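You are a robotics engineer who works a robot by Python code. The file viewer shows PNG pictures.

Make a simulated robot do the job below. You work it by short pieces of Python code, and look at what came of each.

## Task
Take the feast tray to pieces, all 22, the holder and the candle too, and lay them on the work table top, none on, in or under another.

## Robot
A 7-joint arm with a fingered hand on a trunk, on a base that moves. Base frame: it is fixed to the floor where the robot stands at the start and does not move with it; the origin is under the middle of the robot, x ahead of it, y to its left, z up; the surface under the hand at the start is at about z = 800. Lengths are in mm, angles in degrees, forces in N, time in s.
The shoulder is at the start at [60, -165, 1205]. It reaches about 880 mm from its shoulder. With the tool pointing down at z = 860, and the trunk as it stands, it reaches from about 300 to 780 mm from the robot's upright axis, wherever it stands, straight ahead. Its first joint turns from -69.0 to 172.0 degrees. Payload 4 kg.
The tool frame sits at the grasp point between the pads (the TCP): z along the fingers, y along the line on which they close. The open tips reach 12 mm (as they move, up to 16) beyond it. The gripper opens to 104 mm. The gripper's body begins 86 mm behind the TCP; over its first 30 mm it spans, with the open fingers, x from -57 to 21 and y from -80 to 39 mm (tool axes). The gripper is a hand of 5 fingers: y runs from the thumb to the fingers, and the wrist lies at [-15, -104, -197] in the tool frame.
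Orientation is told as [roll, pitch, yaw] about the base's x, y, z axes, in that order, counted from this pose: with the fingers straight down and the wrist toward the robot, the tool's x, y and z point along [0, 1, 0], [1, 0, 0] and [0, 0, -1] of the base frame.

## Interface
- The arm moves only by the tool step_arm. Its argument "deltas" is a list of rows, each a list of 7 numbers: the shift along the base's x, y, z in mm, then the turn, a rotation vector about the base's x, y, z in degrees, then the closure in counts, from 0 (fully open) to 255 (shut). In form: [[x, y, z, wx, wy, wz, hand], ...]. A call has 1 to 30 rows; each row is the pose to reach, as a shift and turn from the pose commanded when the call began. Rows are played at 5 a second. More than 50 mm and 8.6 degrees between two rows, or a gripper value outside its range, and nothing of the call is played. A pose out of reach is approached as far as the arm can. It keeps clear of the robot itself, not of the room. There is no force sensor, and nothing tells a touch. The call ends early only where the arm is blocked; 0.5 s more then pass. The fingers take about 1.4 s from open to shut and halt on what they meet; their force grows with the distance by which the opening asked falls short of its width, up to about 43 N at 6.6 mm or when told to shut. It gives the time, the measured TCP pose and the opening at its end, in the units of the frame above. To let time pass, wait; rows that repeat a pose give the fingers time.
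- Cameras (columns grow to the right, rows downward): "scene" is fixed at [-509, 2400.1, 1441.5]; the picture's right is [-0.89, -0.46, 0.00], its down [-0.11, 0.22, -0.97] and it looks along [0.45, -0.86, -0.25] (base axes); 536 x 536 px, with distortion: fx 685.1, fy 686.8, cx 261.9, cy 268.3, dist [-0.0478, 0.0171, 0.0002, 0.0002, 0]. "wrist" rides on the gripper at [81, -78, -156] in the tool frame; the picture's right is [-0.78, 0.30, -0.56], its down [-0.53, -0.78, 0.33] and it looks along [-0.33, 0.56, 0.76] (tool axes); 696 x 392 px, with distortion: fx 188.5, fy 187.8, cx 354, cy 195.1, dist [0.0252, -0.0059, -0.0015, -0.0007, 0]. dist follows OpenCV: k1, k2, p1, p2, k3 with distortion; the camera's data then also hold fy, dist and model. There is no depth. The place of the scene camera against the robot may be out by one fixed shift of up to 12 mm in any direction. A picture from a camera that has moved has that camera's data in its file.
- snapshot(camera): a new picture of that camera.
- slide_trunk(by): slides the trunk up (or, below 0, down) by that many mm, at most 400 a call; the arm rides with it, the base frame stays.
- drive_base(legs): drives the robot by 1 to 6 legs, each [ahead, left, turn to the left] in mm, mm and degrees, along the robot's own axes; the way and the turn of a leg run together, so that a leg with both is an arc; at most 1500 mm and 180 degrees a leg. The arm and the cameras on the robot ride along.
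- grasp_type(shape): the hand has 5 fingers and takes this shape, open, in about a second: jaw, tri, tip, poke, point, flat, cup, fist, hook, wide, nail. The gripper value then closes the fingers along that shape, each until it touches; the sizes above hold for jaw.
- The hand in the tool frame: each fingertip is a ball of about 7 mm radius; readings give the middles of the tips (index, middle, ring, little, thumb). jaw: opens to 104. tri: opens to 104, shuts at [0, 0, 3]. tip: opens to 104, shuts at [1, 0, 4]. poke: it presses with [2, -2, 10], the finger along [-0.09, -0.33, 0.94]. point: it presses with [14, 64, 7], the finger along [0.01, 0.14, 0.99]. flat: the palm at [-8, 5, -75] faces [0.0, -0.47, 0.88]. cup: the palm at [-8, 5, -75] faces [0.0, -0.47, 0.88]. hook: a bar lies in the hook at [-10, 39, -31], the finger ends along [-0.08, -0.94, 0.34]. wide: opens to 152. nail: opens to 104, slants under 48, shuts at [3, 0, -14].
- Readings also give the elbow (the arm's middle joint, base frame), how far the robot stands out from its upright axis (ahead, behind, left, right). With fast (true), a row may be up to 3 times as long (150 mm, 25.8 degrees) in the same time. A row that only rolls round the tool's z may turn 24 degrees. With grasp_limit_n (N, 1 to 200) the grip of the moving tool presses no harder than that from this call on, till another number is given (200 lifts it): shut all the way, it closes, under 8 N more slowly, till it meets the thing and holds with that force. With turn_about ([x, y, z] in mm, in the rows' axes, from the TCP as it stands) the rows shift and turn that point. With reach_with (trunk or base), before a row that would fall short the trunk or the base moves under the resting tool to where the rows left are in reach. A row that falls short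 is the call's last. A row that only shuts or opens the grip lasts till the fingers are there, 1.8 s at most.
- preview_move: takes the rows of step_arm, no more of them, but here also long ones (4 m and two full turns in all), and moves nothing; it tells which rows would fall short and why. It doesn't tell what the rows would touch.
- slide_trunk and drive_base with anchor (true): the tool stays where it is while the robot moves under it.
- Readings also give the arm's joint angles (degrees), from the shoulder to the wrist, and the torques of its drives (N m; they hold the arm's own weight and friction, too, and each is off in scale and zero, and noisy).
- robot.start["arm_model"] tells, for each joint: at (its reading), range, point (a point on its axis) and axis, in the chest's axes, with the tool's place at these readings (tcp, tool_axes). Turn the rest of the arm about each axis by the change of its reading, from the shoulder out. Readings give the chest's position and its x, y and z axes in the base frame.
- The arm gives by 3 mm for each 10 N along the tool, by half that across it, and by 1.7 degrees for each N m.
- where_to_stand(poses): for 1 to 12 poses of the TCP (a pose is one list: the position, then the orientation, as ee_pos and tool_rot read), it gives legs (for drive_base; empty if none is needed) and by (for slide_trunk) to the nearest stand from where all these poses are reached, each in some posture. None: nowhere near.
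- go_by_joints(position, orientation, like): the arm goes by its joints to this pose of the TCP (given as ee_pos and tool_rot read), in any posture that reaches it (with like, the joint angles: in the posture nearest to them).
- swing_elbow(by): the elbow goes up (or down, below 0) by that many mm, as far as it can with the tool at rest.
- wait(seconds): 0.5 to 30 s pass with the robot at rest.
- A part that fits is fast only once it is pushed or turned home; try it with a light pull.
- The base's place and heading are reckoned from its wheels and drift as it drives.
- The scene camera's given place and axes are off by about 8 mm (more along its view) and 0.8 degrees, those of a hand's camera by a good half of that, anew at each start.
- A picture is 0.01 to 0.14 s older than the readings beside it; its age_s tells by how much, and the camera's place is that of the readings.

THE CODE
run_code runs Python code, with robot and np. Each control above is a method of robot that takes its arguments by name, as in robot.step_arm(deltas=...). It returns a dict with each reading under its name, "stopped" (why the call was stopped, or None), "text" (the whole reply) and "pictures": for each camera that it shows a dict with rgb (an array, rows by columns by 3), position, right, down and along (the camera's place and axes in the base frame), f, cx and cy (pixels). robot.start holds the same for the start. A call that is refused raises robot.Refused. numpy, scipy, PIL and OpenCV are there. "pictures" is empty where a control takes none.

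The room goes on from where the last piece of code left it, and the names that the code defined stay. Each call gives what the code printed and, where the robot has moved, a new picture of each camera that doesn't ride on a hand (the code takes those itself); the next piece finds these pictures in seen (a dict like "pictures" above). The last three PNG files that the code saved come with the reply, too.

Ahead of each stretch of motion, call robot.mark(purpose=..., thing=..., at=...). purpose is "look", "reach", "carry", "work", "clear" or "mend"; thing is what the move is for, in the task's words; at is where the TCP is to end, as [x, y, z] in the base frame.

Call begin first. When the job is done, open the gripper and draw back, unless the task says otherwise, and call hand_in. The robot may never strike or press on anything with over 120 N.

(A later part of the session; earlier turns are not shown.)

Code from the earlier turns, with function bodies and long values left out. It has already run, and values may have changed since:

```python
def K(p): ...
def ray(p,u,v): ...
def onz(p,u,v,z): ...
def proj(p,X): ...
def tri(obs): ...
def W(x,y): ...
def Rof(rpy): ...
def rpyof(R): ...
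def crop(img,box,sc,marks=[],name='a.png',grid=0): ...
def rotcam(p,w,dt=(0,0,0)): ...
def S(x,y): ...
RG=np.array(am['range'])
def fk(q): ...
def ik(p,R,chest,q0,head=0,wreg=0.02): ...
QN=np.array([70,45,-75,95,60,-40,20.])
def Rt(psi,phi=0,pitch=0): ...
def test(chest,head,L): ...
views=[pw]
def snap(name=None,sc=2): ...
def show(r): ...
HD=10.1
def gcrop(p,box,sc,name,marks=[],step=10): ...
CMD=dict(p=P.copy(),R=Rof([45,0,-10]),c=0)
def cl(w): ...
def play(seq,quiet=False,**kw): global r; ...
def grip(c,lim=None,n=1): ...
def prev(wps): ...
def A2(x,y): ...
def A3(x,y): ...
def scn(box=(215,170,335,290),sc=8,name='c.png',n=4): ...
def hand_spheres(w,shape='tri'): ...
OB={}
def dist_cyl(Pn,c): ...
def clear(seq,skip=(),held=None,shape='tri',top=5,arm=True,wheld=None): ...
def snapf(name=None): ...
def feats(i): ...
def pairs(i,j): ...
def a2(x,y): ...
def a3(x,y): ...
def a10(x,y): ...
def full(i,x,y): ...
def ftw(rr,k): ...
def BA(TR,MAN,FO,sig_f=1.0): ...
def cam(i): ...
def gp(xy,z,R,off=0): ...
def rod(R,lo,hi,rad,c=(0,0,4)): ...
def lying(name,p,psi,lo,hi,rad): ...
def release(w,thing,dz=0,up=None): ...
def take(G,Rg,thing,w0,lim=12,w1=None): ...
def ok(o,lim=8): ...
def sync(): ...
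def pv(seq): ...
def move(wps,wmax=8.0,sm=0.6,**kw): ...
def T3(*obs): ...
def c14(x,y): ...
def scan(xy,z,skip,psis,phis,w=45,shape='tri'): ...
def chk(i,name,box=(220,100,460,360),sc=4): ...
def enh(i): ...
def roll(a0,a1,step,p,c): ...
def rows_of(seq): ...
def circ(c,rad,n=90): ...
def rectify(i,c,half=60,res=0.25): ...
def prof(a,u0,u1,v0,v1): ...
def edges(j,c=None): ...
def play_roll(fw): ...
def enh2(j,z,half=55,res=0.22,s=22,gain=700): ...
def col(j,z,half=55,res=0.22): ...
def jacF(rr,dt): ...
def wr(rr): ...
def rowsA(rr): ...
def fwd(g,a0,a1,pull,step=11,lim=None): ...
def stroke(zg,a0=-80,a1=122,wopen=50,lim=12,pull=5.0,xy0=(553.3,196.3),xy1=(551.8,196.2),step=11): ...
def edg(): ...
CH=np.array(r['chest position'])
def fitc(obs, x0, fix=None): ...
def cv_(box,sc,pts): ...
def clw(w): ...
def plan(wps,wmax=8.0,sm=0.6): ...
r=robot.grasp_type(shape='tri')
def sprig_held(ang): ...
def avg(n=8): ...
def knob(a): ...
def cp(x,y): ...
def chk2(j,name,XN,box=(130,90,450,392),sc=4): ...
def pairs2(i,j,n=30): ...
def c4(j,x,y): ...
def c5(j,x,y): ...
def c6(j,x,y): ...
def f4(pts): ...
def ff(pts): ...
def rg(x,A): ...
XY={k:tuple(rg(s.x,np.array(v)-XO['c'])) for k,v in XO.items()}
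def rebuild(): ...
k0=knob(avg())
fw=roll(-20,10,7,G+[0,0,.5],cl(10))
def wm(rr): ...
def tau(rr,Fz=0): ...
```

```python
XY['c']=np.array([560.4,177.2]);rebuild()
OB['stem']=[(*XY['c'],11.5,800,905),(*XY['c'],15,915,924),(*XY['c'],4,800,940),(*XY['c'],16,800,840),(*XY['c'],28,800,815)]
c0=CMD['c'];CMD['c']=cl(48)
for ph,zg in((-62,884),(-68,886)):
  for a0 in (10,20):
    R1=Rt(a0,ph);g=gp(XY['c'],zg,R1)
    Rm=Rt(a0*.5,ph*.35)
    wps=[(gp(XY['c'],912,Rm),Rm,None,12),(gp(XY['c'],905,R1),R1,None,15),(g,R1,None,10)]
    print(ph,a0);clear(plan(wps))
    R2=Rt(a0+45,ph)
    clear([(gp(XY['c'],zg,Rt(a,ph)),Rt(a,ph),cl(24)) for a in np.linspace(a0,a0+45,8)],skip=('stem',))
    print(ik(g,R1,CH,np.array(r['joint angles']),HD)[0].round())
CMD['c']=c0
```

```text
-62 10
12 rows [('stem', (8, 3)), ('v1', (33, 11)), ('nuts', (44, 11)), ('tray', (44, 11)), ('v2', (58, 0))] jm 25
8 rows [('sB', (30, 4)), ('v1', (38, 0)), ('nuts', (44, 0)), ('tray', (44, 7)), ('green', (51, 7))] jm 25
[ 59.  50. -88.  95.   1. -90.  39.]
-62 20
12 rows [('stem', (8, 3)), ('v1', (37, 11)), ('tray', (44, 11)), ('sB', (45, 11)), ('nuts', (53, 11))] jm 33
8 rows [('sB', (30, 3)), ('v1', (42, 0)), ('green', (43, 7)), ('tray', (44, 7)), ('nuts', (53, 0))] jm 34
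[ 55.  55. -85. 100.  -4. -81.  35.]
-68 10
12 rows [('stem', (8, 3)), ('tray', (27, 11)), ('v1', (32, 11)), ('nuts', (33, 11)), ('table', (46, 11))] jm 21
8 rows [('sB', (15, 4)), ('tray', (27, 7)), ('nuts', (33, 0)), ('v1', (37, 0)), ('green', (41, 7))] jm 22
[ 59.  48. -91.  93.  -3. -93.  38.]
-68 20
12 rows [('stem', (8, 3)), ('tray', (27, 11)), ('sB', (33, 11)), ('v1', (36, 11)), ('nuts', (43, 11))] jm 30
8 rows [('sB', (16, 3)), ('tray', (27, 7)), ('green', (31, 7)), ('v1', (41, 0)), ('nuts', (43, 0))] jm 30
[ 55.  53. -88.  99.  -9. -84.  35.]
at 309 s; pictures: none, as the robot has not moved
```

```python
ph,zg,a0=-65,885,16
R1=Rt(a0,ph);g=gp(XY['c'],zg,R1);Rm=Rt(a0*.5,ph*.35)
robot.mark(purpose='mend',thing='stem of the holder',at=g.round().tolist())
grip(cl(48),12)
wps=[(gp(XY['c'],912,Rm),Rm,None,12),(gp(XY['c'],903,R1),R1,cl(40),15),(g,R1,cl(40),10)]
ok(clear(plan(wps)),5)
move(wps)
r0=dict(r);print(r['fingertips'],tau(r),wm(r))
p=snapf();gcrop(p,(250,130,450,290),6,'w.png',[]);a=scn((190,170,370,350),5,'c.png')
```

```text
t 310.4 pos [560.5, 177.0, 891.8] err [ 1.  -0.6 -0.2] [-0.2 -0.  -0.2] w 48.0 q [ 53  69 -68  93  53 -48  41] tq [12.23, 7.96, 8.3, 1.25, -0.41, 0.57, 0.09] elb [ 192   -4 1149]
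12 rows [('stem', (5, 6)), ('tray', (35, 11)), ('v1', (37, 11)), ('nuts', (43, 11)), ('sB', (46, 11))] jm 28
t 313.3 pos [559.7, 180.0, 885.6] err [ 0.3 -0.7 -1.1] [-0.3 -0.5 -0.3] w 39.7 q [ 56  51 -88  96  -5 -86  38] tq [14.06, 5.23, 7.06, 1.65, -0.91, -0.34, 0.07] elb [ 259   68 1100]
[[9.6, 26.9, 4.4], [-9.5, 27.2, 3.2], [-24.9, -6.8, -55.1], [-36.6, -7.3, -62.1], [-0.3, -28.6, 2.5]] {'F': (np.float64(-2.3), np.float64(2.6)), 'tau': np.float64(-0.07)} [0.25 0.22 0.  ]
at 313 s; pictures: scene, w.png, c.png
```

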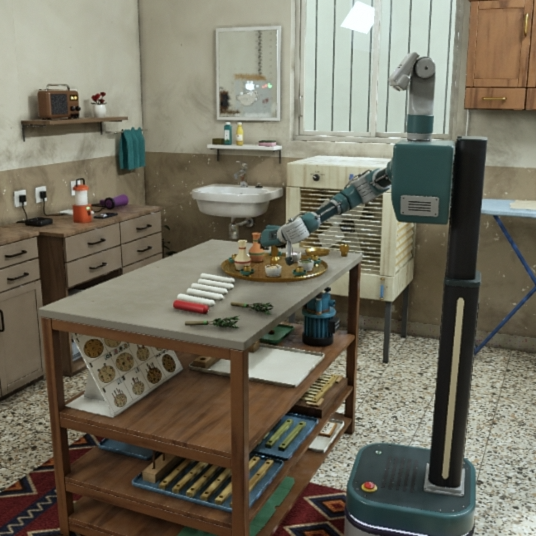

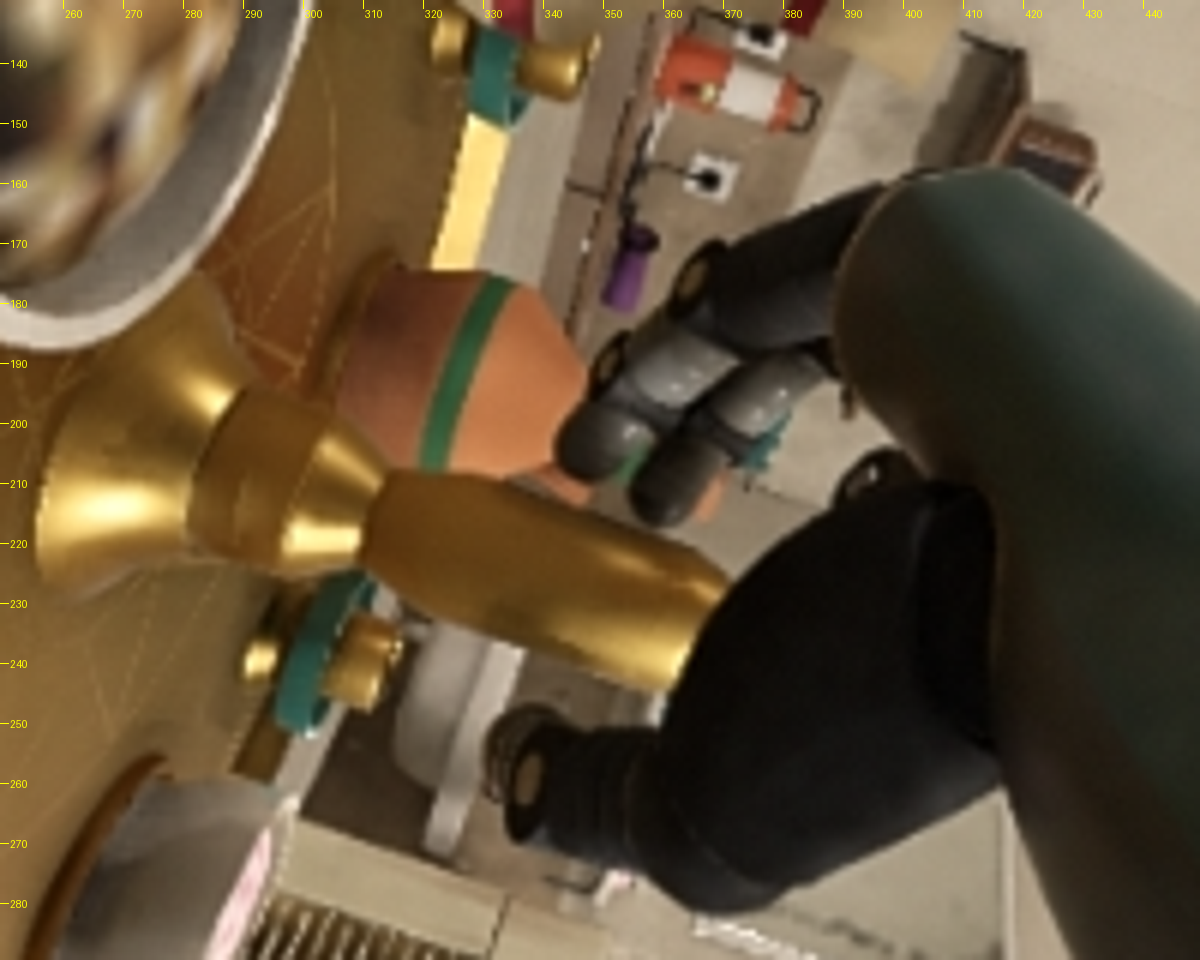

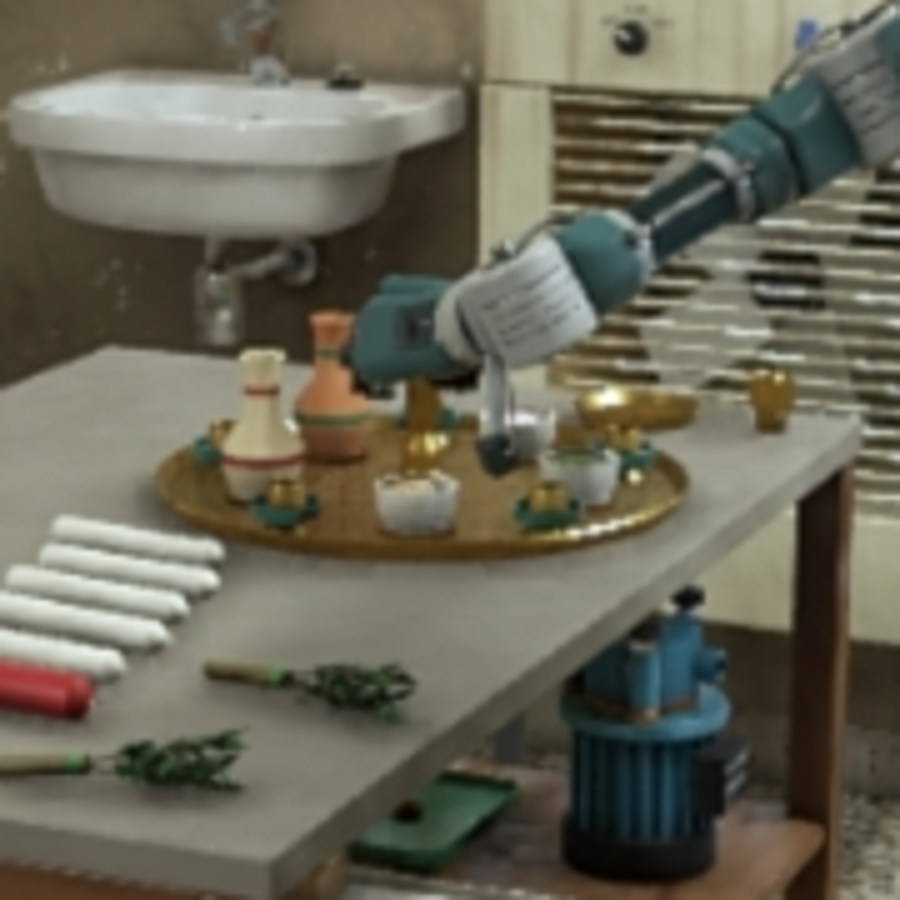

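```python
robot.mark(purpose='work',thing='stem of the holder',at=gp(XY['c'],zg,Rt(a0+30,ph)).round().tolist())
grip(cl(10),32)
def tips(rr): return (np.array(rr['ee_pos'])+np.array(rr['fingertips'])[[0,1,4]]@Rof(rr['tool_rot']).T).round(1)
print(r['fingertips'],tau(r),wm(r));print(tips(r));r1=dict(r)
p=snapf();gcrop(p,(250,130,450,290),6,'w.png',[])
```

```text
t 314.6 pos [560.6, 178.4, 887.4] err [ 1.2 -2.3  0.7] [-0.3 -0.5 -0.3] w 18.7 q [ 56  52 -88  96  -5 -86  38] tq [13.33, 3.46, 6.35, 2.02, -0.65, -0.2, 0.15] elb [ 254   68 1104]
[[9.1, 17.8, 3.5], [-6.5, 17.2, 3.2], [-24.9, -7.4, -60.8], [-35.6, -8.2, -66.6], [1.3, -16.1, 1.8]] {'F': (np.float64(-4.3), np.float64(5.2)), 'tau': np.float64(-0.16)} [0.49 0.41 0.01]
[[577.6 183.8 877.8]
 [578.6 177.6 892.1]
 [545.4 173.  885.4]]
at 315 s; pictures: scene, w.png
```

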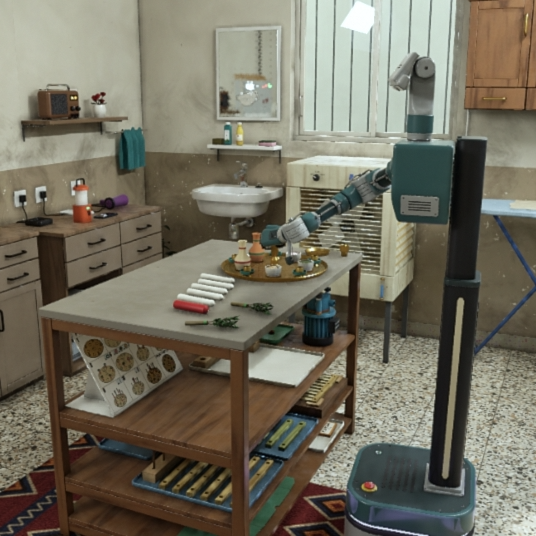

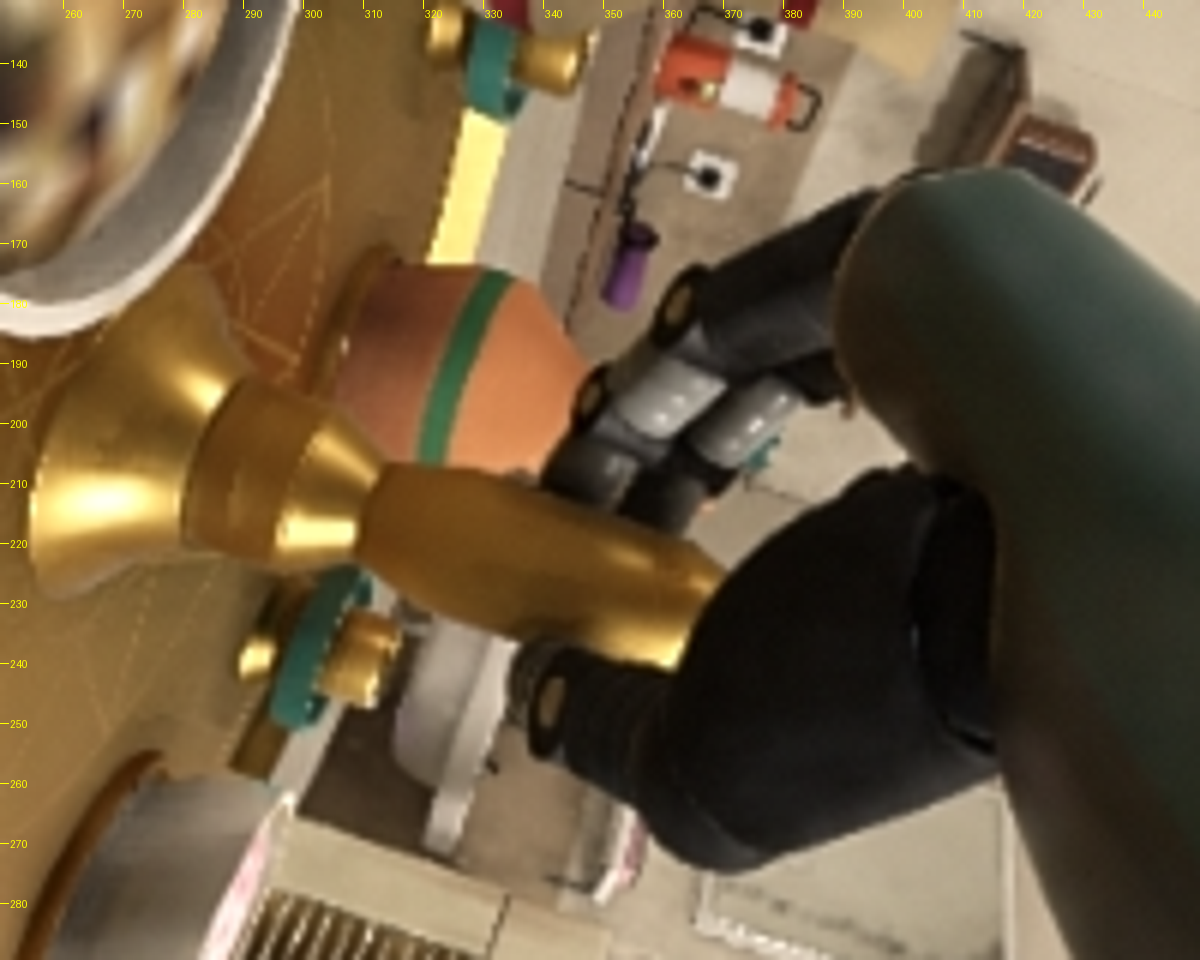

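```python
cs=np.array([561.3,176.0])
def turn(a0,a1,n,z0,z1,c=None):
    c=CMD['c'] if c is None else c
    seq=[(gp(cs,z0+(z1-z0)*k,Rt(a0+(a1-a0)*k,ph)),Rt(a0+(a1-a0)*k,ph),c) for k in np.arange(1,n+1)/n]
    assert pv(seq);return play(seq)
turn(16,36,5,885,885.5)
print(r['fingertips'],tau(r),wm(r));print(tips(r));r2=dict(r)
p=snapf();gcrop(p,(250,130,450,290),6,'w.png',[]);a2=scn((190,170,370,350),5,'c.png')
```

```text
t 316.0 pos [560.2, 176.7, 886.8] err [ 1.  -2.2 -0.4] [-0.4 -0.4 -1.1] w 18.3 q [ 55  62 -91 103 -14 -67  37] tq [11.08, 2.71, 6.51, 3.8, -1.0, 0.68, 0.13] elb [ 218   26 1126]
[[9.0, 19.0, 4.5], [-7.4, 17.7, 4.4], [-25.6, -5.3, -64.2], [-37.7, -4.9, -70.0], [3.1, -15.2, 2.0]] {'F': (np.float64(-3.5), np.float64(6.2)), 'tau': np.float64(0.1)} [0.59 0.33 0.96]
[[576.  187.3 876.8]
 [578.8 181.  891.8]
 [548.  167.6 883.1]]
at 316 s; pictures: scene, w.png, c.png
```

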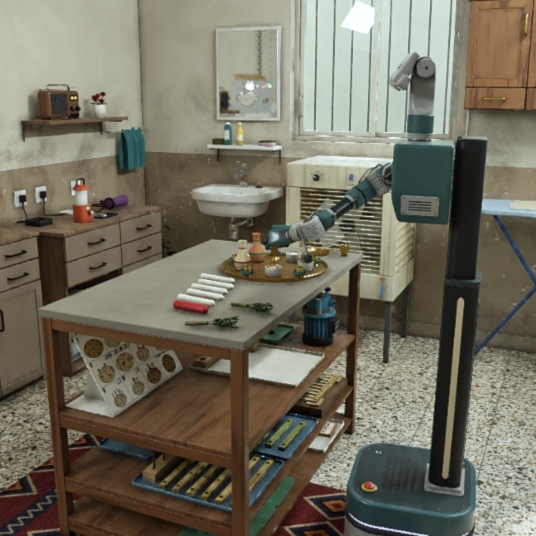

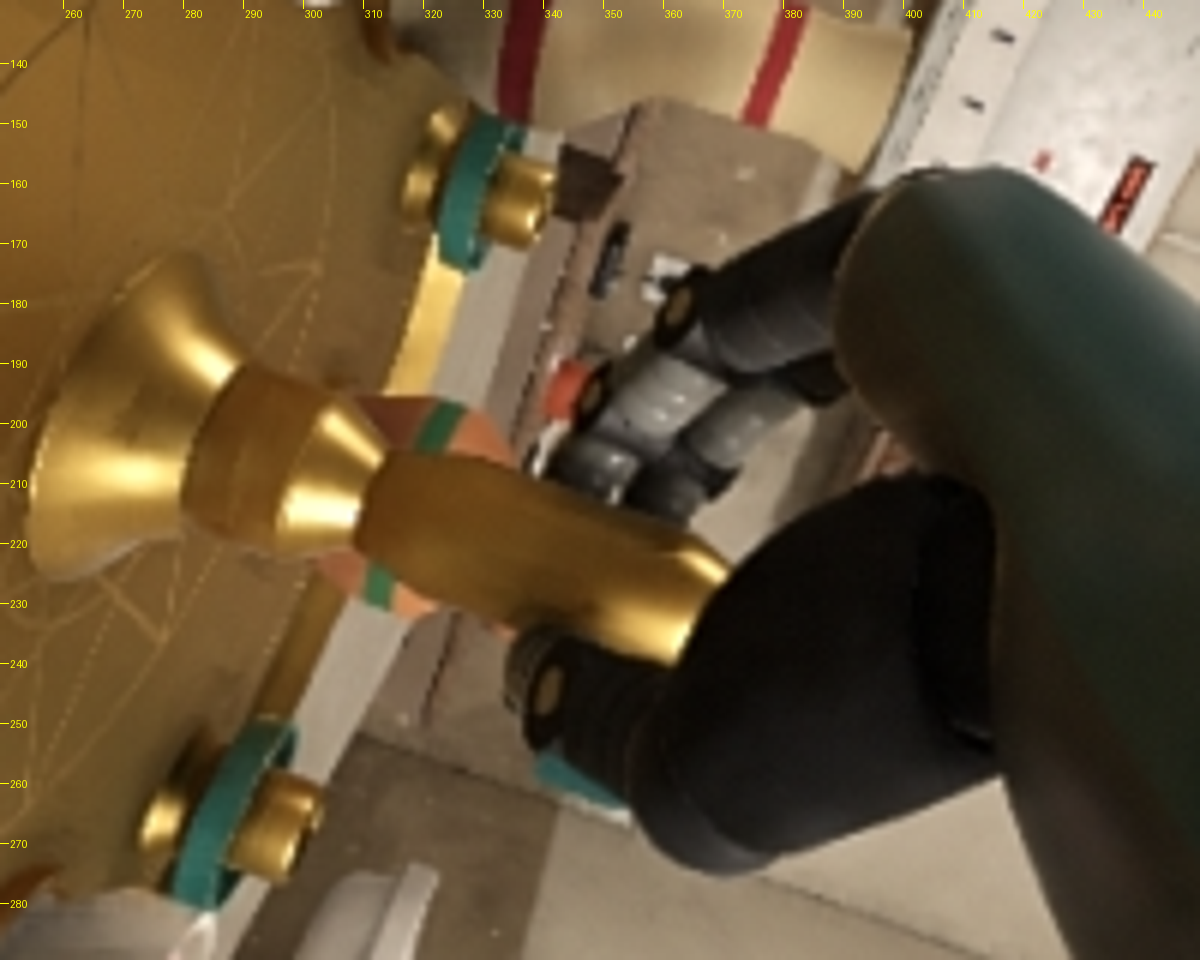

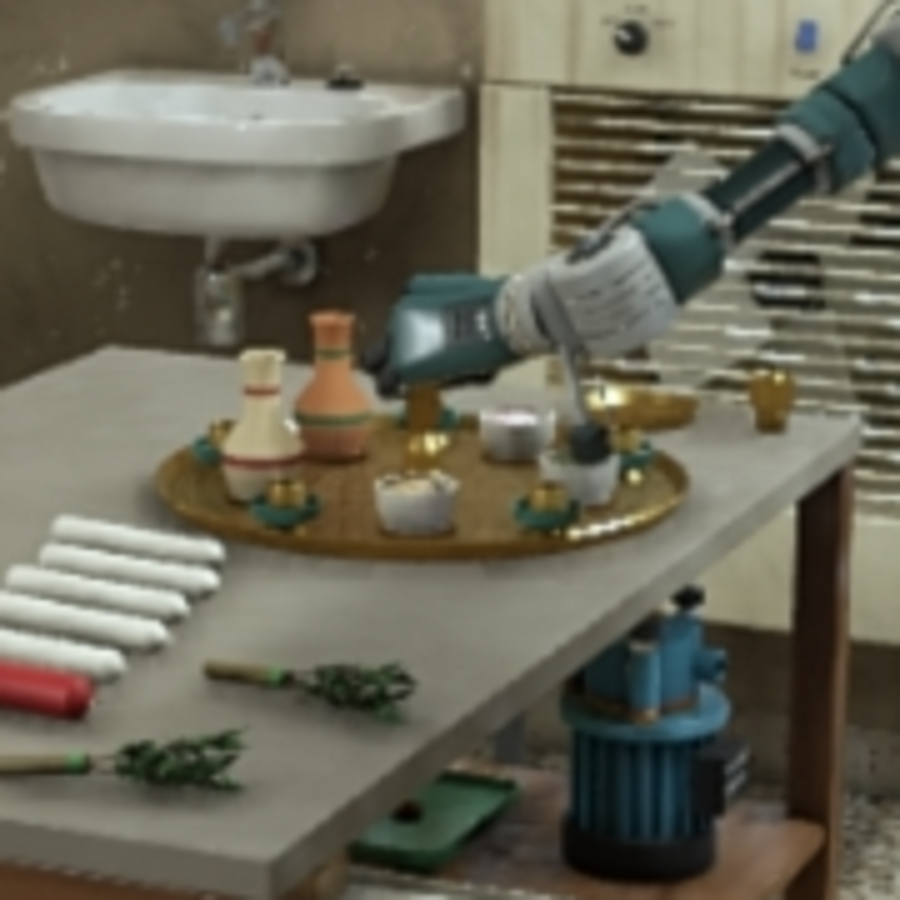

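```python
from PIL import Image
import cv2
def enh(p,box,sc=12):
    a=p['rgb'].astype(np.float32)[box[1]:box[3],box[0]:box[2]].mean(2)
    a=np.log(a+5);h=a-cv2.GaussianBlur(a,(0,0),2.5)
    return cv2.resize(np.clip(128+h*1200,0,255).astype(np.uint8),None,fx=sc,fy=sc,interpolation=cv2.INTER_CUBIC)
def avgw(n=6):
    ps=[robot.snapshot(camera='wrist')['pictures']['wrist'] for i in range(n)];p=dict(ps[0]);p['rgb']=np.mean([q['rgb'].astype(float) for q in ps],0);return p
pa=avgw()
box=(250,165,370,245)
Image.fromarray(np.vstack([enh(views[-2],box,9),enh(pa,box,9)])).save('w.png')
print(jacF(r2,np.array(r2['joint torques'])-np.array(r1['joint torques'])))
```

```text
[-0.   3.8  0.3]
at 316 s; pictures: w.png
```

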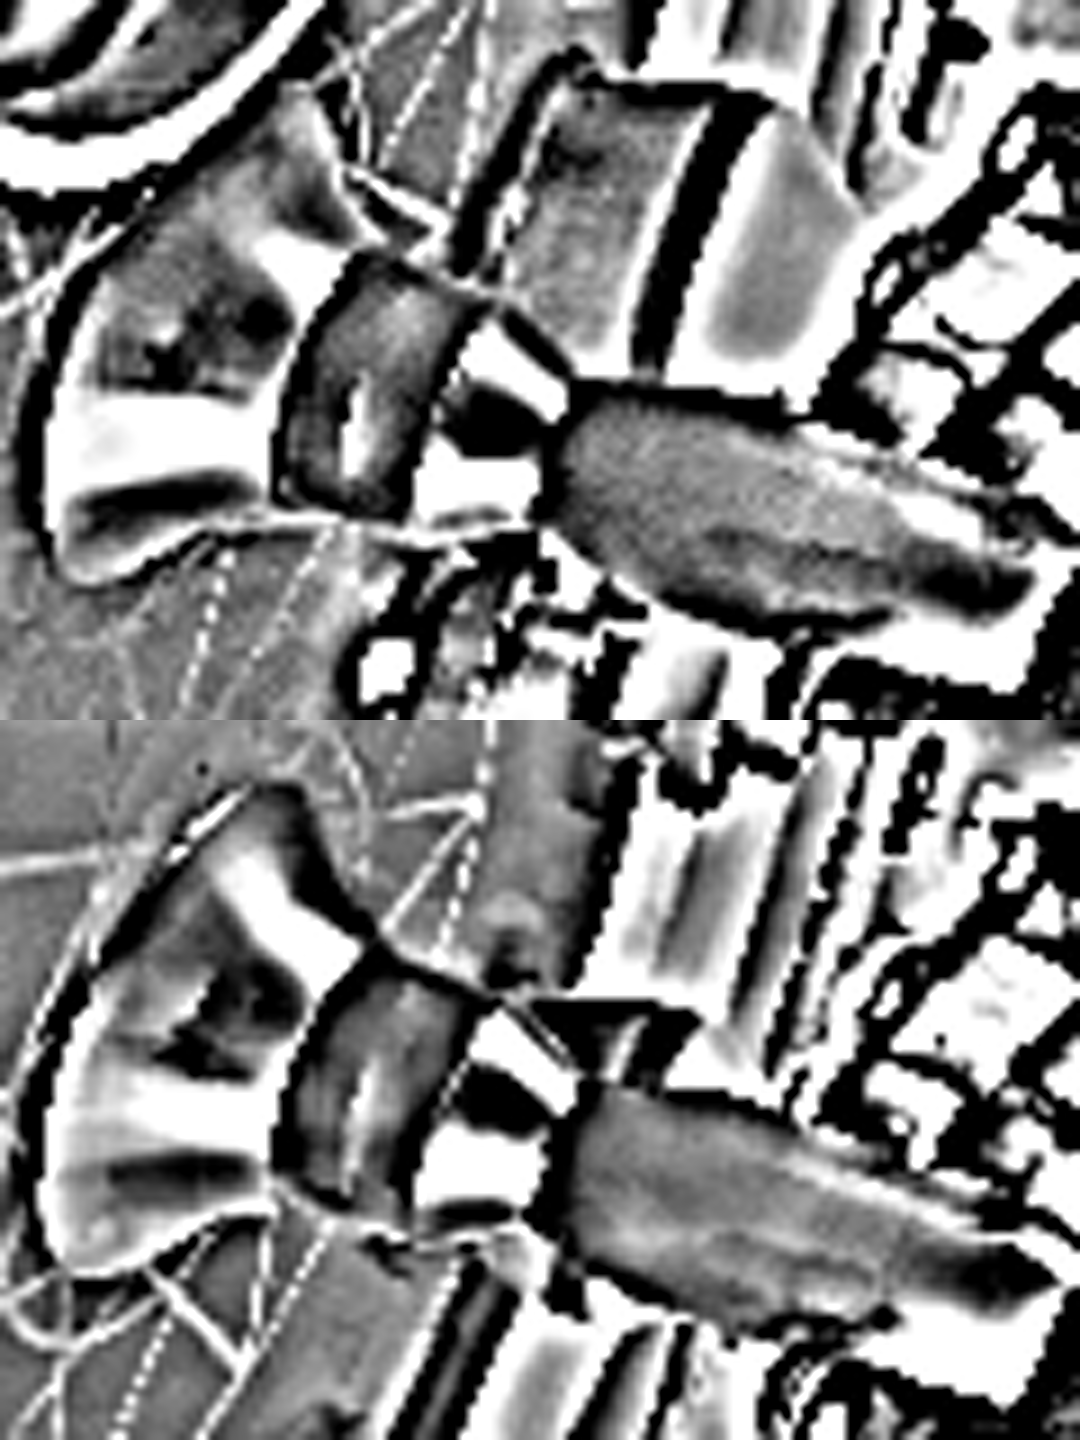

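```python
cs=np.array([561.5,175.6])
ok(clear([(gp(cs,886,Rt(a,ph)),Rt(a,ph),cl(20)) for a in (45,55,66)],skip=('stem',)))
turn(36,66,6,885.5,886)
print(r['fingertips'],tau(r),wm(r));print(tips(r));r3=dict(r)
pb=avgw()
Image.fromarray(np.vstack([enh(pa,box,9),enh(pb,box,9)])).save('w.png')
gcrop(pb,(250,130,450,290),6,'w2.png',[])
a3=scn((190,170,370,350),5,'c.png')
```

```text
3 rows [('sB', (27, 0)), ('green', (36, 2)), ('tray', (36, 0)), ('table', (55, 0)), ('nuts', (59, 2))] jm 38
t 317.6 pos [561.3, 176.7, 887.0] err [ 3.1 -0.4 -0.7] [ 0.  -0.4 -0.3] w 17.9 q [ 51  75 -90 101 -44 -29  52] tq [7.8, 7.36, 6.32, 3.36, -0.45, 0.22, 0.1] elb [ 169  -17 1160]
[[9.0, 19.0, 4.5], [-7.4, 17.0, 3.1], [-25.6, -5.3, -64.2], [-37.7, -4.9, -70.0], [0.6, -15.2, 1.8]] {'F': (np.float64(-6.4), np.float64(2.3)), 'tau': np.float64(0.11)} [0.22 0.61 0.73]
[[569.4 193.9 877. ]
 [573.7 189.7 892.5]
 [556.3 162.3 885.7]]
at 318 s; pictures: scene, w.png, w2.png, c.png
```

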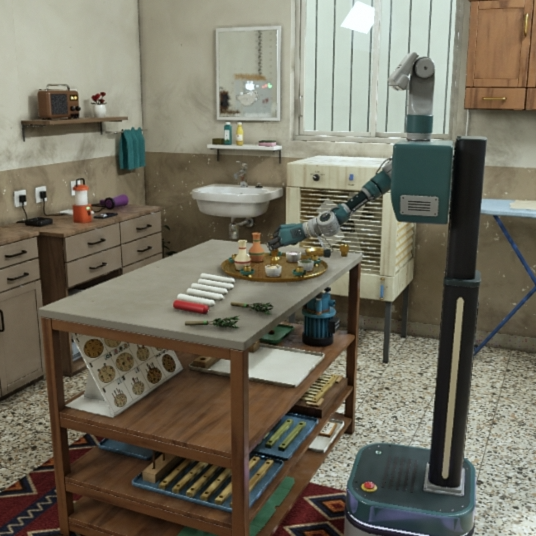

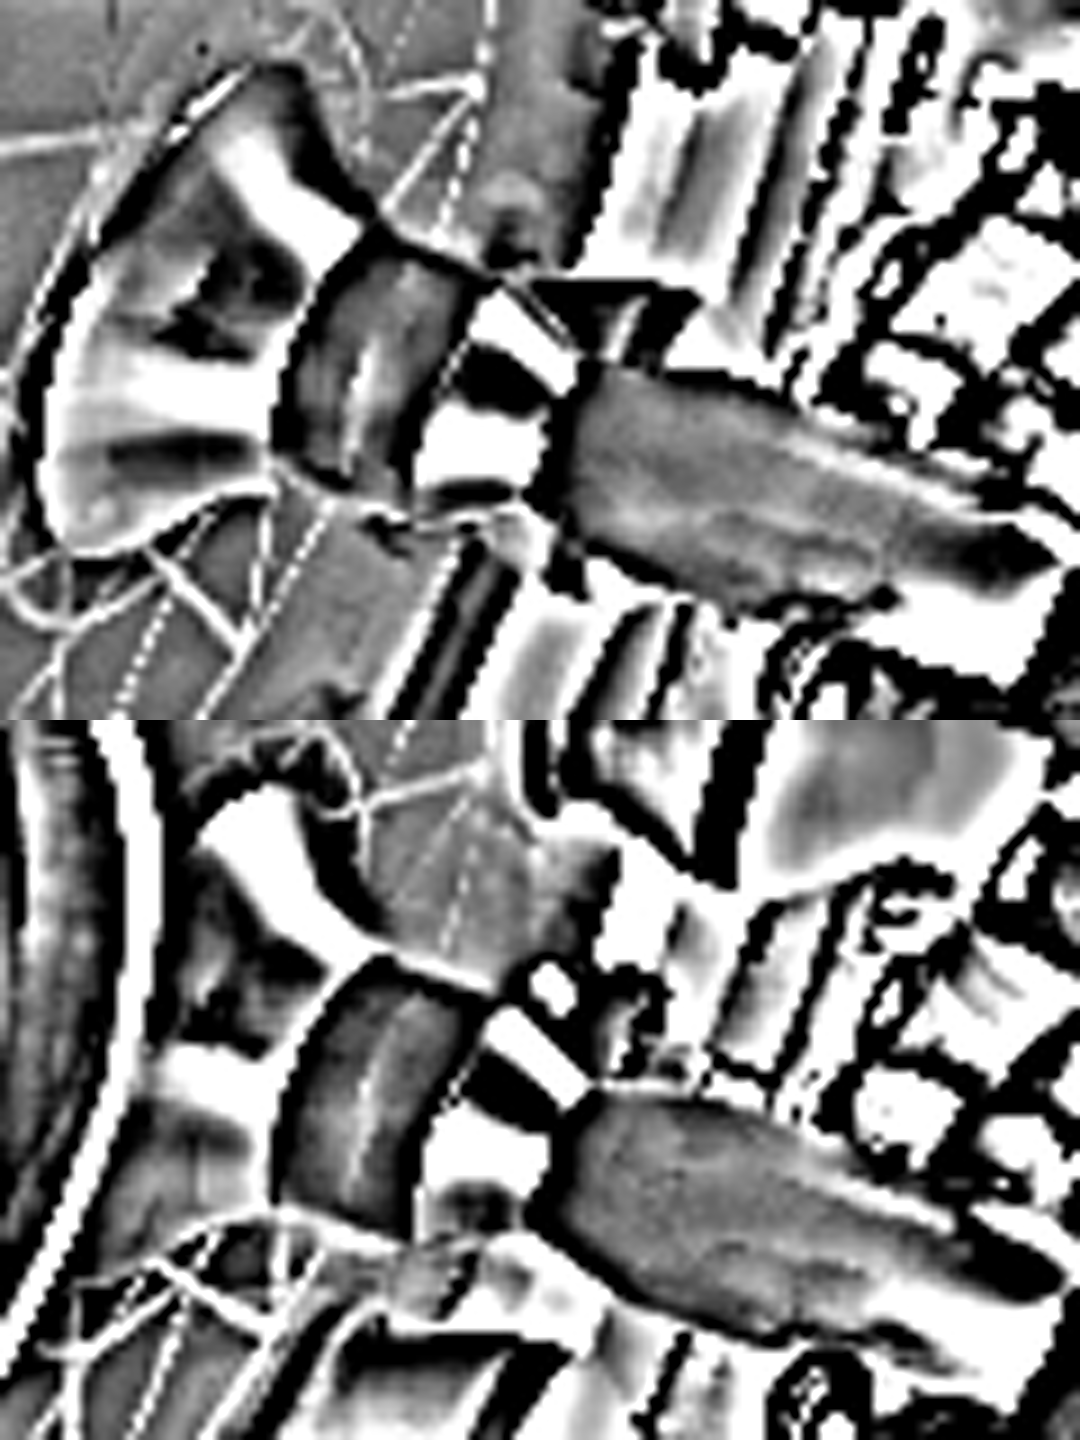

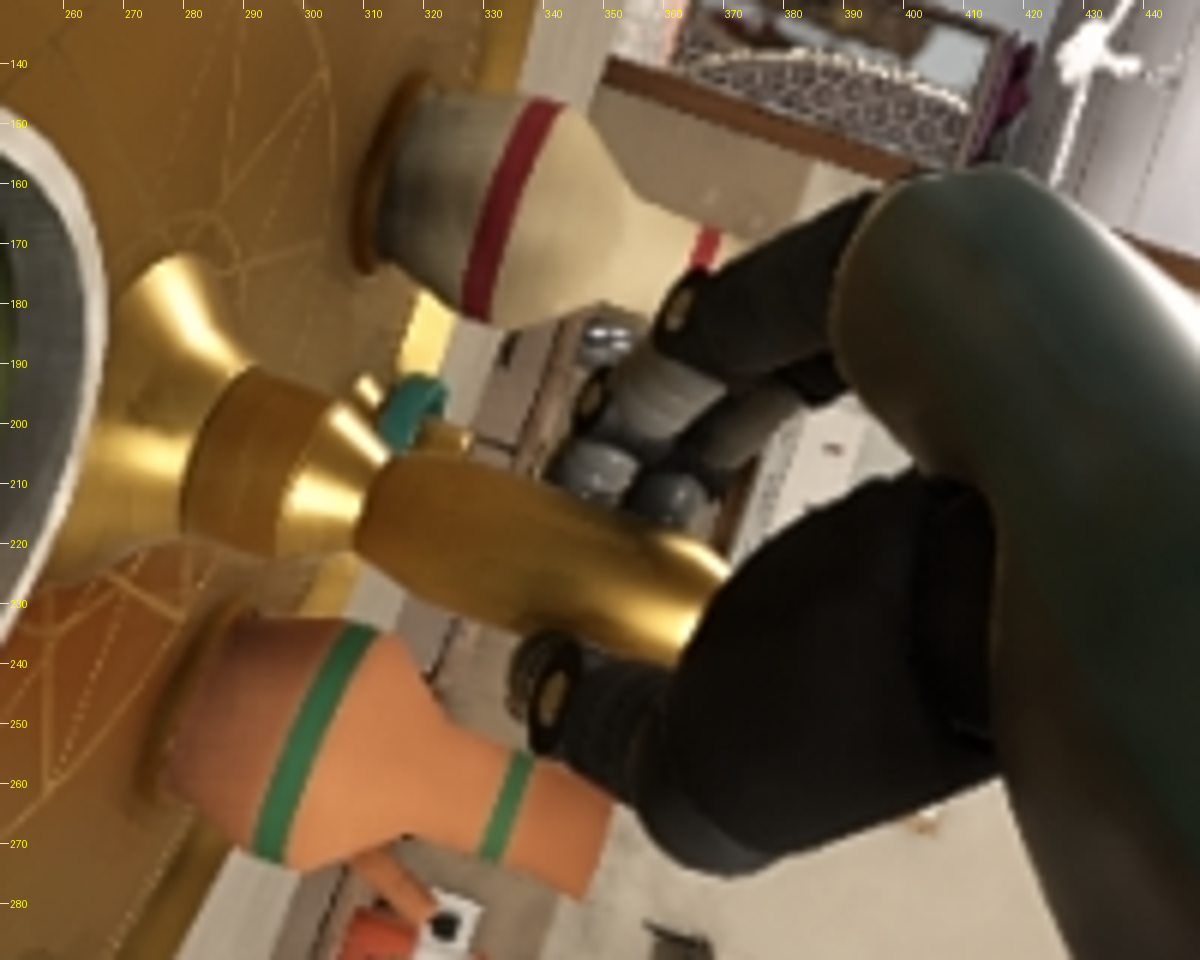

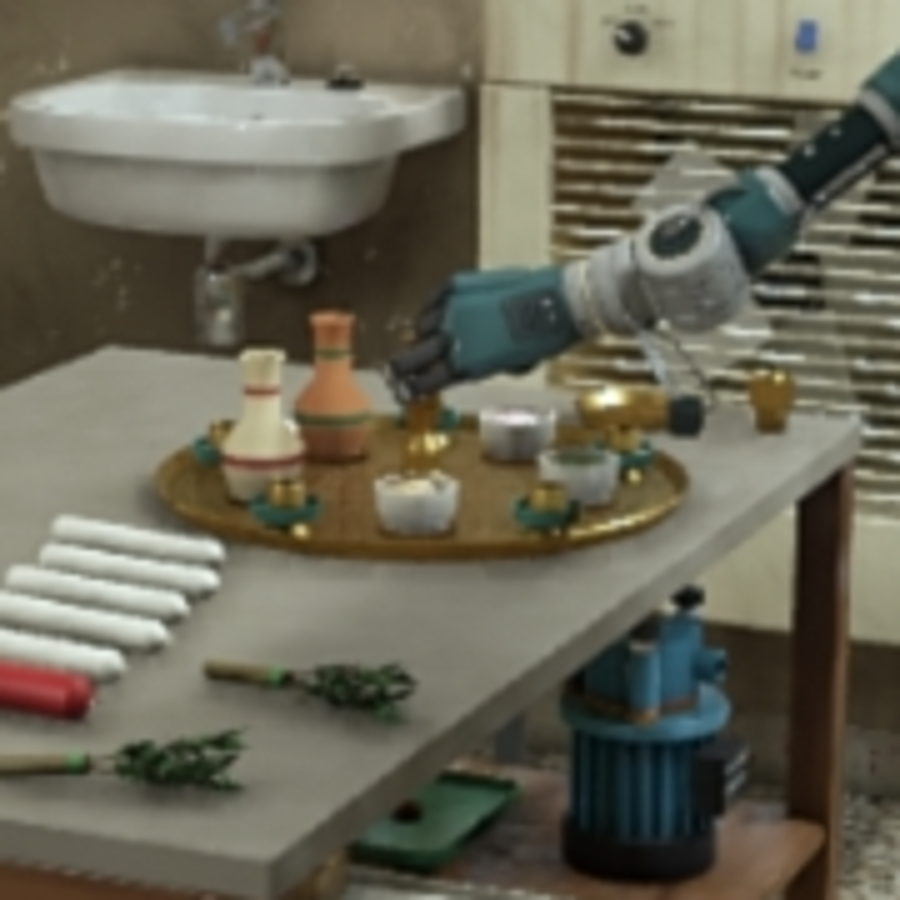

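```python
XY['c']=np.array([561.0,177.7]);rebuild()
OB['stem']=[(*XY['c'],11.5,800,905),(*XY['c'],15,915,924),(*XY['c'],4,800,940),(*XY['c'],16,800,840),(*XY['c'],28,800,815)]
xy0=(560.5,179.0);xy1=(561.0,177.3)
robot.mark(purpose='work',thing='stem of the holder',at=[561,178,893])
c0=CMD['c'];CMD['c']=cl(44)
Ra,Rb,Rc=Rt(62,-60),Rt(48,-23),Rt(38,0)
seq=plan([(gp(XY['c'],903,Ra),Ra,None,10),(gp(XY['c'],912,Rb),Rb,None,15),((*XY['c'],908),Rc,None,15)])
b=roll(38,-80,17,(*xy0,892),cl(44));n=len(b)
seq+=[(np.array([*XY['c'],908])*(1-(k+1)/n)+p*(k+1)/n,R,c) for k,(p,R,c) in enumerate(b)]
CMD['c']=c0
ok(clear(seq),4);assert pv(seq)
grip(cl(44),11);play(seq)
def fwd(zg,a0=-80,a1=122,lim=11,pull=4.,step=12):
    grip(cl(8),lim);z0=r['ee_pos'][2];print(r['fingertips'])
    g0=np.array([*xy0,zg]);g1=np.array([*xy1,zg+pull])
    fw=roll(a0,a1,step,g0,cl(8));n=len(fw)
    fw=[(g0+(g1-g0)*np.array([(k+1)/n,(k+1)/n,0.4+0.6*(k+1)/n]),R,c) for k,(p,R,c) in enumerate(fw)]
    return fw,z0
fw,z0=fwd(892)
assert pv(fw);play(fw[:5]);print(r['fingertips'],tau(r))
```

```text
20 rows [('stem', (6, 7)), ('green', (42, 0)), ('tray', (43, 0)), ('v2', (56, 12)), ('v1', (59, 12))] jm 12
t 319.2 pos [559.0, 176.5, 887.6] err [ 0.8 -0.6 -0.1] [-0.1 -0.5 -0.3] w 44.6 q [ 51  74 -90 101 -44 -29  52] tq [10.09, 8.55, 7.23, 1.54, -0.34, -0.74, 0.04] elb [ 167  -22 1160]
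Traceback (most recent call last):
  File "code104", line 12, in <module>
    grip(cl(44),11);play(seq)
                    ~~~~^^^^^
  File "code13", line 24, in play
    s=seq[i:i+sz];r=robot.step_arm(deltas=rows_of(s),**kw)
                    ~~~~~~~~~~~~~~^^^^^^^^^^^^^^^^^^^^^^^^
Refused: row 14 steps farther than a row can; nothing moved
at 319 s; pictures: scene
```

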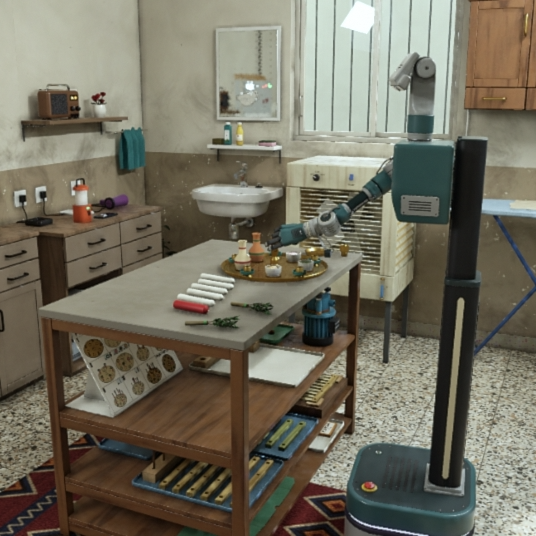

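```python
Ra,Rb,Rc=Rt(62,-60),Rt(48,-25),Rt(30,0)
seq=plan([(gp(XY['c'],903,Ra),Ra,None,10),(gp(XY['c'],912,Rb),Rb,None,15),((*xy0,892),Rc,None,15)])
seq+=roll(30,-80,17,(*xy0,892),cl(44))
ok(clear(seq),4);assert pv(seq)
play(seq)
def fwd(zg,a0=-80,a1=122,lim=11,pull=4.,step=12):
    grip(cl(8),lim);z0=r['ee_pos'][2];print(r['fingertips'])
    g0=np.array([*xy0,zg]);g1=np.array([*xy1,zg+pull])
    fw=roll(a0,a1,step,g0,cl(8));n=len(fw)
    fw=[(g0+(g1-g0)*np.array([(k+1)/n,(k+1)/n,0.4+0.6*(k+1)/n]),R,c) for k,(p,R,c) in enumerate(fw)]
    return fw,z0
fw,z0=fwd(892)
assert pv(fw);play(fw[:5]);print(r['fingertips'],tau(r))
ft=np.array(r['fingertips'])
if abs(ft[4,0])<4.5 and r['width']>14:
    play(fw[5:]);print(r['fingertips'],tau(r),'rise',r['ee_pos'][2]-z0)
```

```text
20 rows [('stem', (6, 6)), ('green', (42, 0)), ('tray', (44, 0)), ('v2', (51, 11)), ('v1', (53, 11))] jm 12
t 323.6 pos [562.1, 178.0, 892.6] err [ 1.6 -1.   0.6] [-0.   0.2 -0.3] w 44.6 q [ 76  49 -93  79  53 -96 124] tq [15.99, 2.28, 6.94, -0.38, -0.58, -0.5, 0.0] elb [ 295   82 1165]
t 325.1 pos [561.4, 177.3, 891.3] err [ 0.9 -1.7 -0.7] [-0.1  0.3 -0.1] w 19.9 q [ 76  49 -93  79  53 -95 124] tq [16.38, 3.32, 6.77, -0.18, -0.57, -0.75, 0.01] elb [ 295   82 1165]
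[[8.9, 14.8, 3.4], [-8.8, 15.5, 4.4], [-24.2, -7.0, -60.9], [-35.9, -7.7, -67.3], [-0.2, -17.6, 2.8]]
t 326.6 pos [560.0, 177.1, 891.9] err [-0.6 -1.4 -2.4] [-0.7  0.1 -0.3] w 18.8 q [ 77  65 -97  95  43 -63  84] tq [14.04, 3.89, 8.45, -0.04, -0.61, -0.09, -0.03] elb [ 233   20 1186]
[[9.1, 16.2, 3.2], [-8.8, 15.5, 4.4], [-25.2, -4.1, -66.0], [-36.5, -5.9, -70.3], [-0.2, -17.6, 2.8]] {'F': (np.float64(-1.7), np.float64(-0.5)), 'tau': np.float64(0.03)}
t 329.6 pos [560.2, 178.5, 895.3] err [-0.8  1.2 -0.7] [ 0.2 -0.7 -0.2] w 18.6 q [  75   37  -88   20  121 -100 -130] tq [20.9, 5.78, 2.97, -1.66, 0.06, -1.44, 0.13] elb [ 329  147 1159]
[[9.1, 16.2, 3.2], [-7.8, 16.7, 4.1], [-25.2, -4.1, -66.0], [-36.9, -5.4, -71.3], [-0.9, -17.5, 3.3]] {'F': (np.float64(-3.3), np.float64(-0.5)), 'tau': np.float64(0.05)} rise 4.0
at 330 s; pictures: scene
```

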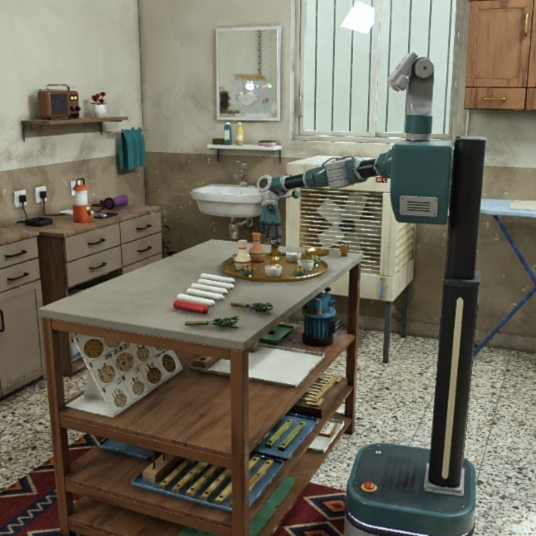

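```python
p=avgw();gcrop(p,(270,170,400,280),8,'w.png',[])
a4=scn((255,230,300,275),16,'c.png',n=8)
print(knob(a3),knob(a4),k0)
crop(a3,(255,230,300,275),16,[],'c2.png')
```

```text
258.04081764250714 258.05293318367103 258.23691888120766
at 330 s; pictures: w.png, c.png, c2.png
```

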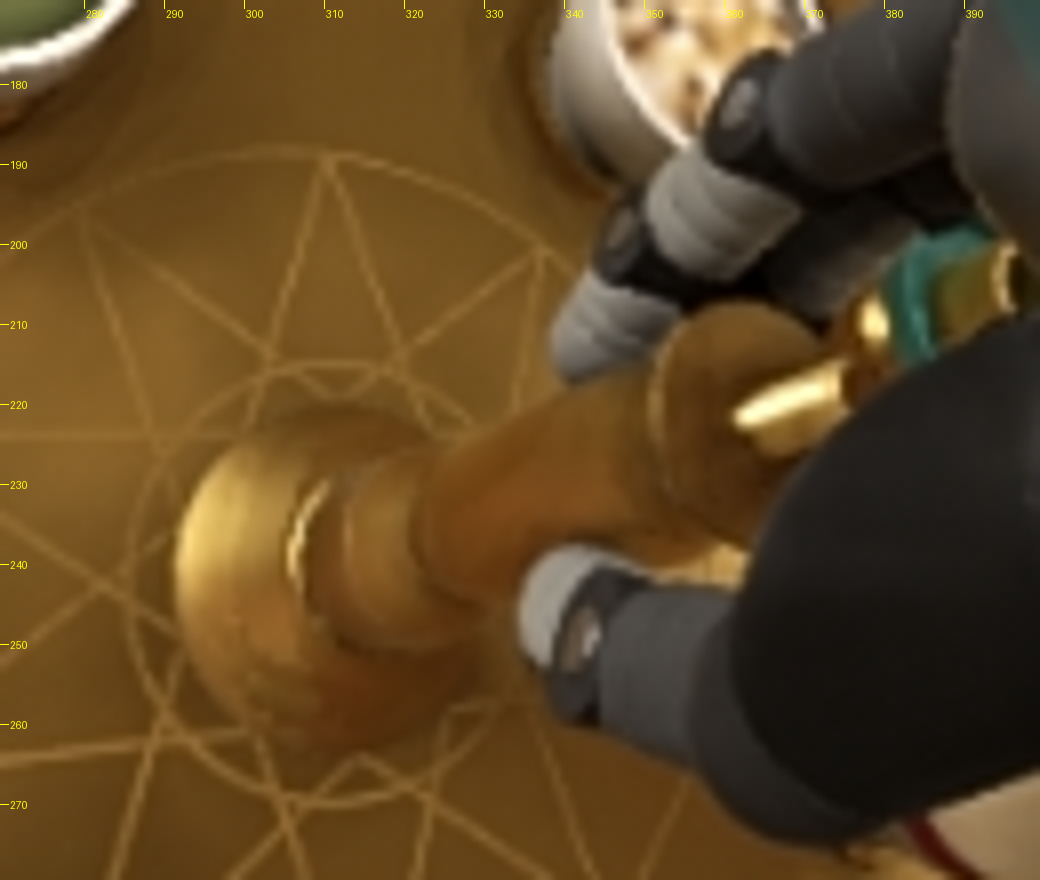

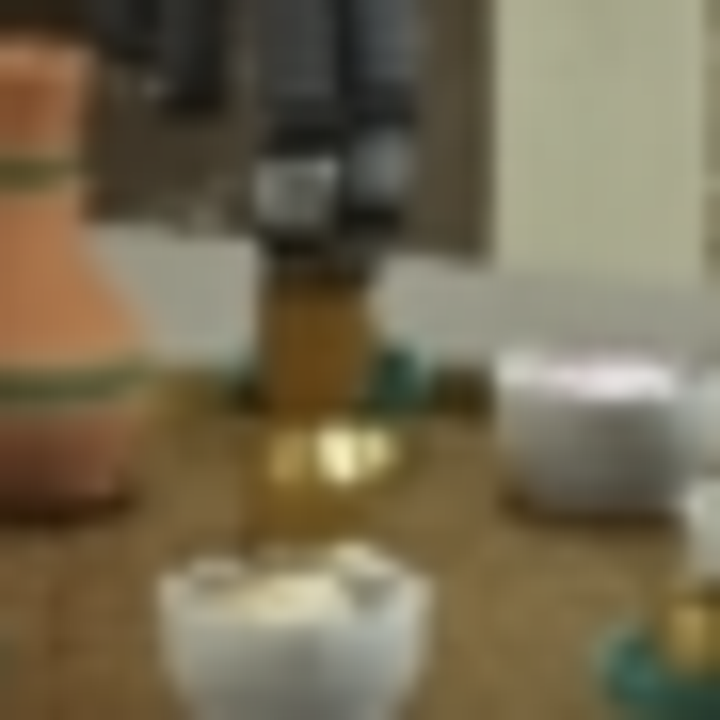

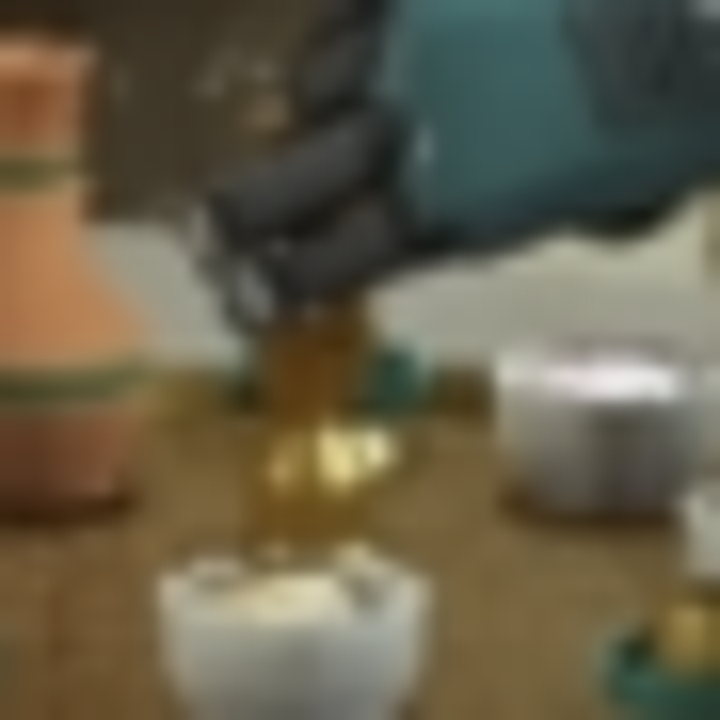

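```python
def back(zg,a0=-80,wopen=42,step=17):
    cur=rpyof(CMD['R'])[2];g0=np.array([*xy0,zg]);p0=CMD['p'].copy()
    b=roll(cur,a0,step,g0,cl(wopen));n=len(b)
    p1=p0+(g0-p0)*[0,0,1]*0.6
    seq=[(p0,CMD['R'],cl(wopen)),(p1,CMD['R'],cl(wopen))]+[(p1+(g0-p1)*(k+1)/n,R,c) for k,(p,R,c) in enumerate(b)]
    assert pv(seq);play(seq,quiet=True)
def krise(n=8):
    a=np.mean([robot.snapshot(camera="scene")['pictures']['scene']['rgb'].astype(float) for i in range(n)],0)
    return (k0-knob(a))*3.7,a
print(krise()[0])
back(888);ka,_=krise()
fw,z0=fwd(888,lim=12,pull=4.5);assert pv(fw);play(fw)
kb,a=krise();print(r['fingertips'],'hand rise',r['ee_pos'][2]-z0,'knob',ka,kb)
crop(a,(255,230,300,275),16,[],'c.png')
```

```text
0.709190530952617
t 336.1 pos [561.9, 179.7, 887.0] err [ 1.4  0.7 -1. ] [-0.   0.2  0.1] w 18.7 q [ 72  49 -89  79  50 -96 123] tq [16.58, 3.52, 6.97, 0.46, -0.58, -0.57, 0.03] elb [ 292   85 1154]
[[8.4, 14.7, 4.0], [-9.4, 16.0, 3.9], [-24.6, -6.6, -60.1], [-35.8, -8.0, -66.0], [-0.2, -18.4, 2.3]]
t 340.1 pos [560.8, 179.1, 890.1] err [-0.2  1.8 -2.4] [ 0.3 -0.7 -0.3] w 17.5 q [  75   38  -89   21  123 -100 -130] tq [22.02, 3.37, 4.18, -1.15, 0.81, -1.05, 0.06] elb [ 330  145 1151]
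[[8.4, 14.7, 4.0], [-8.0, 15.8, 4.6], [-24.6, -3.9, -65.5], [-37.3, -6.1, -70.3], [-1.8, -18.7, 3.7]] hand rise 3.1000000000000227 knob 0.9411000619998788 0.7733126884567867
at 340 s; pictures: scene, c.png
```

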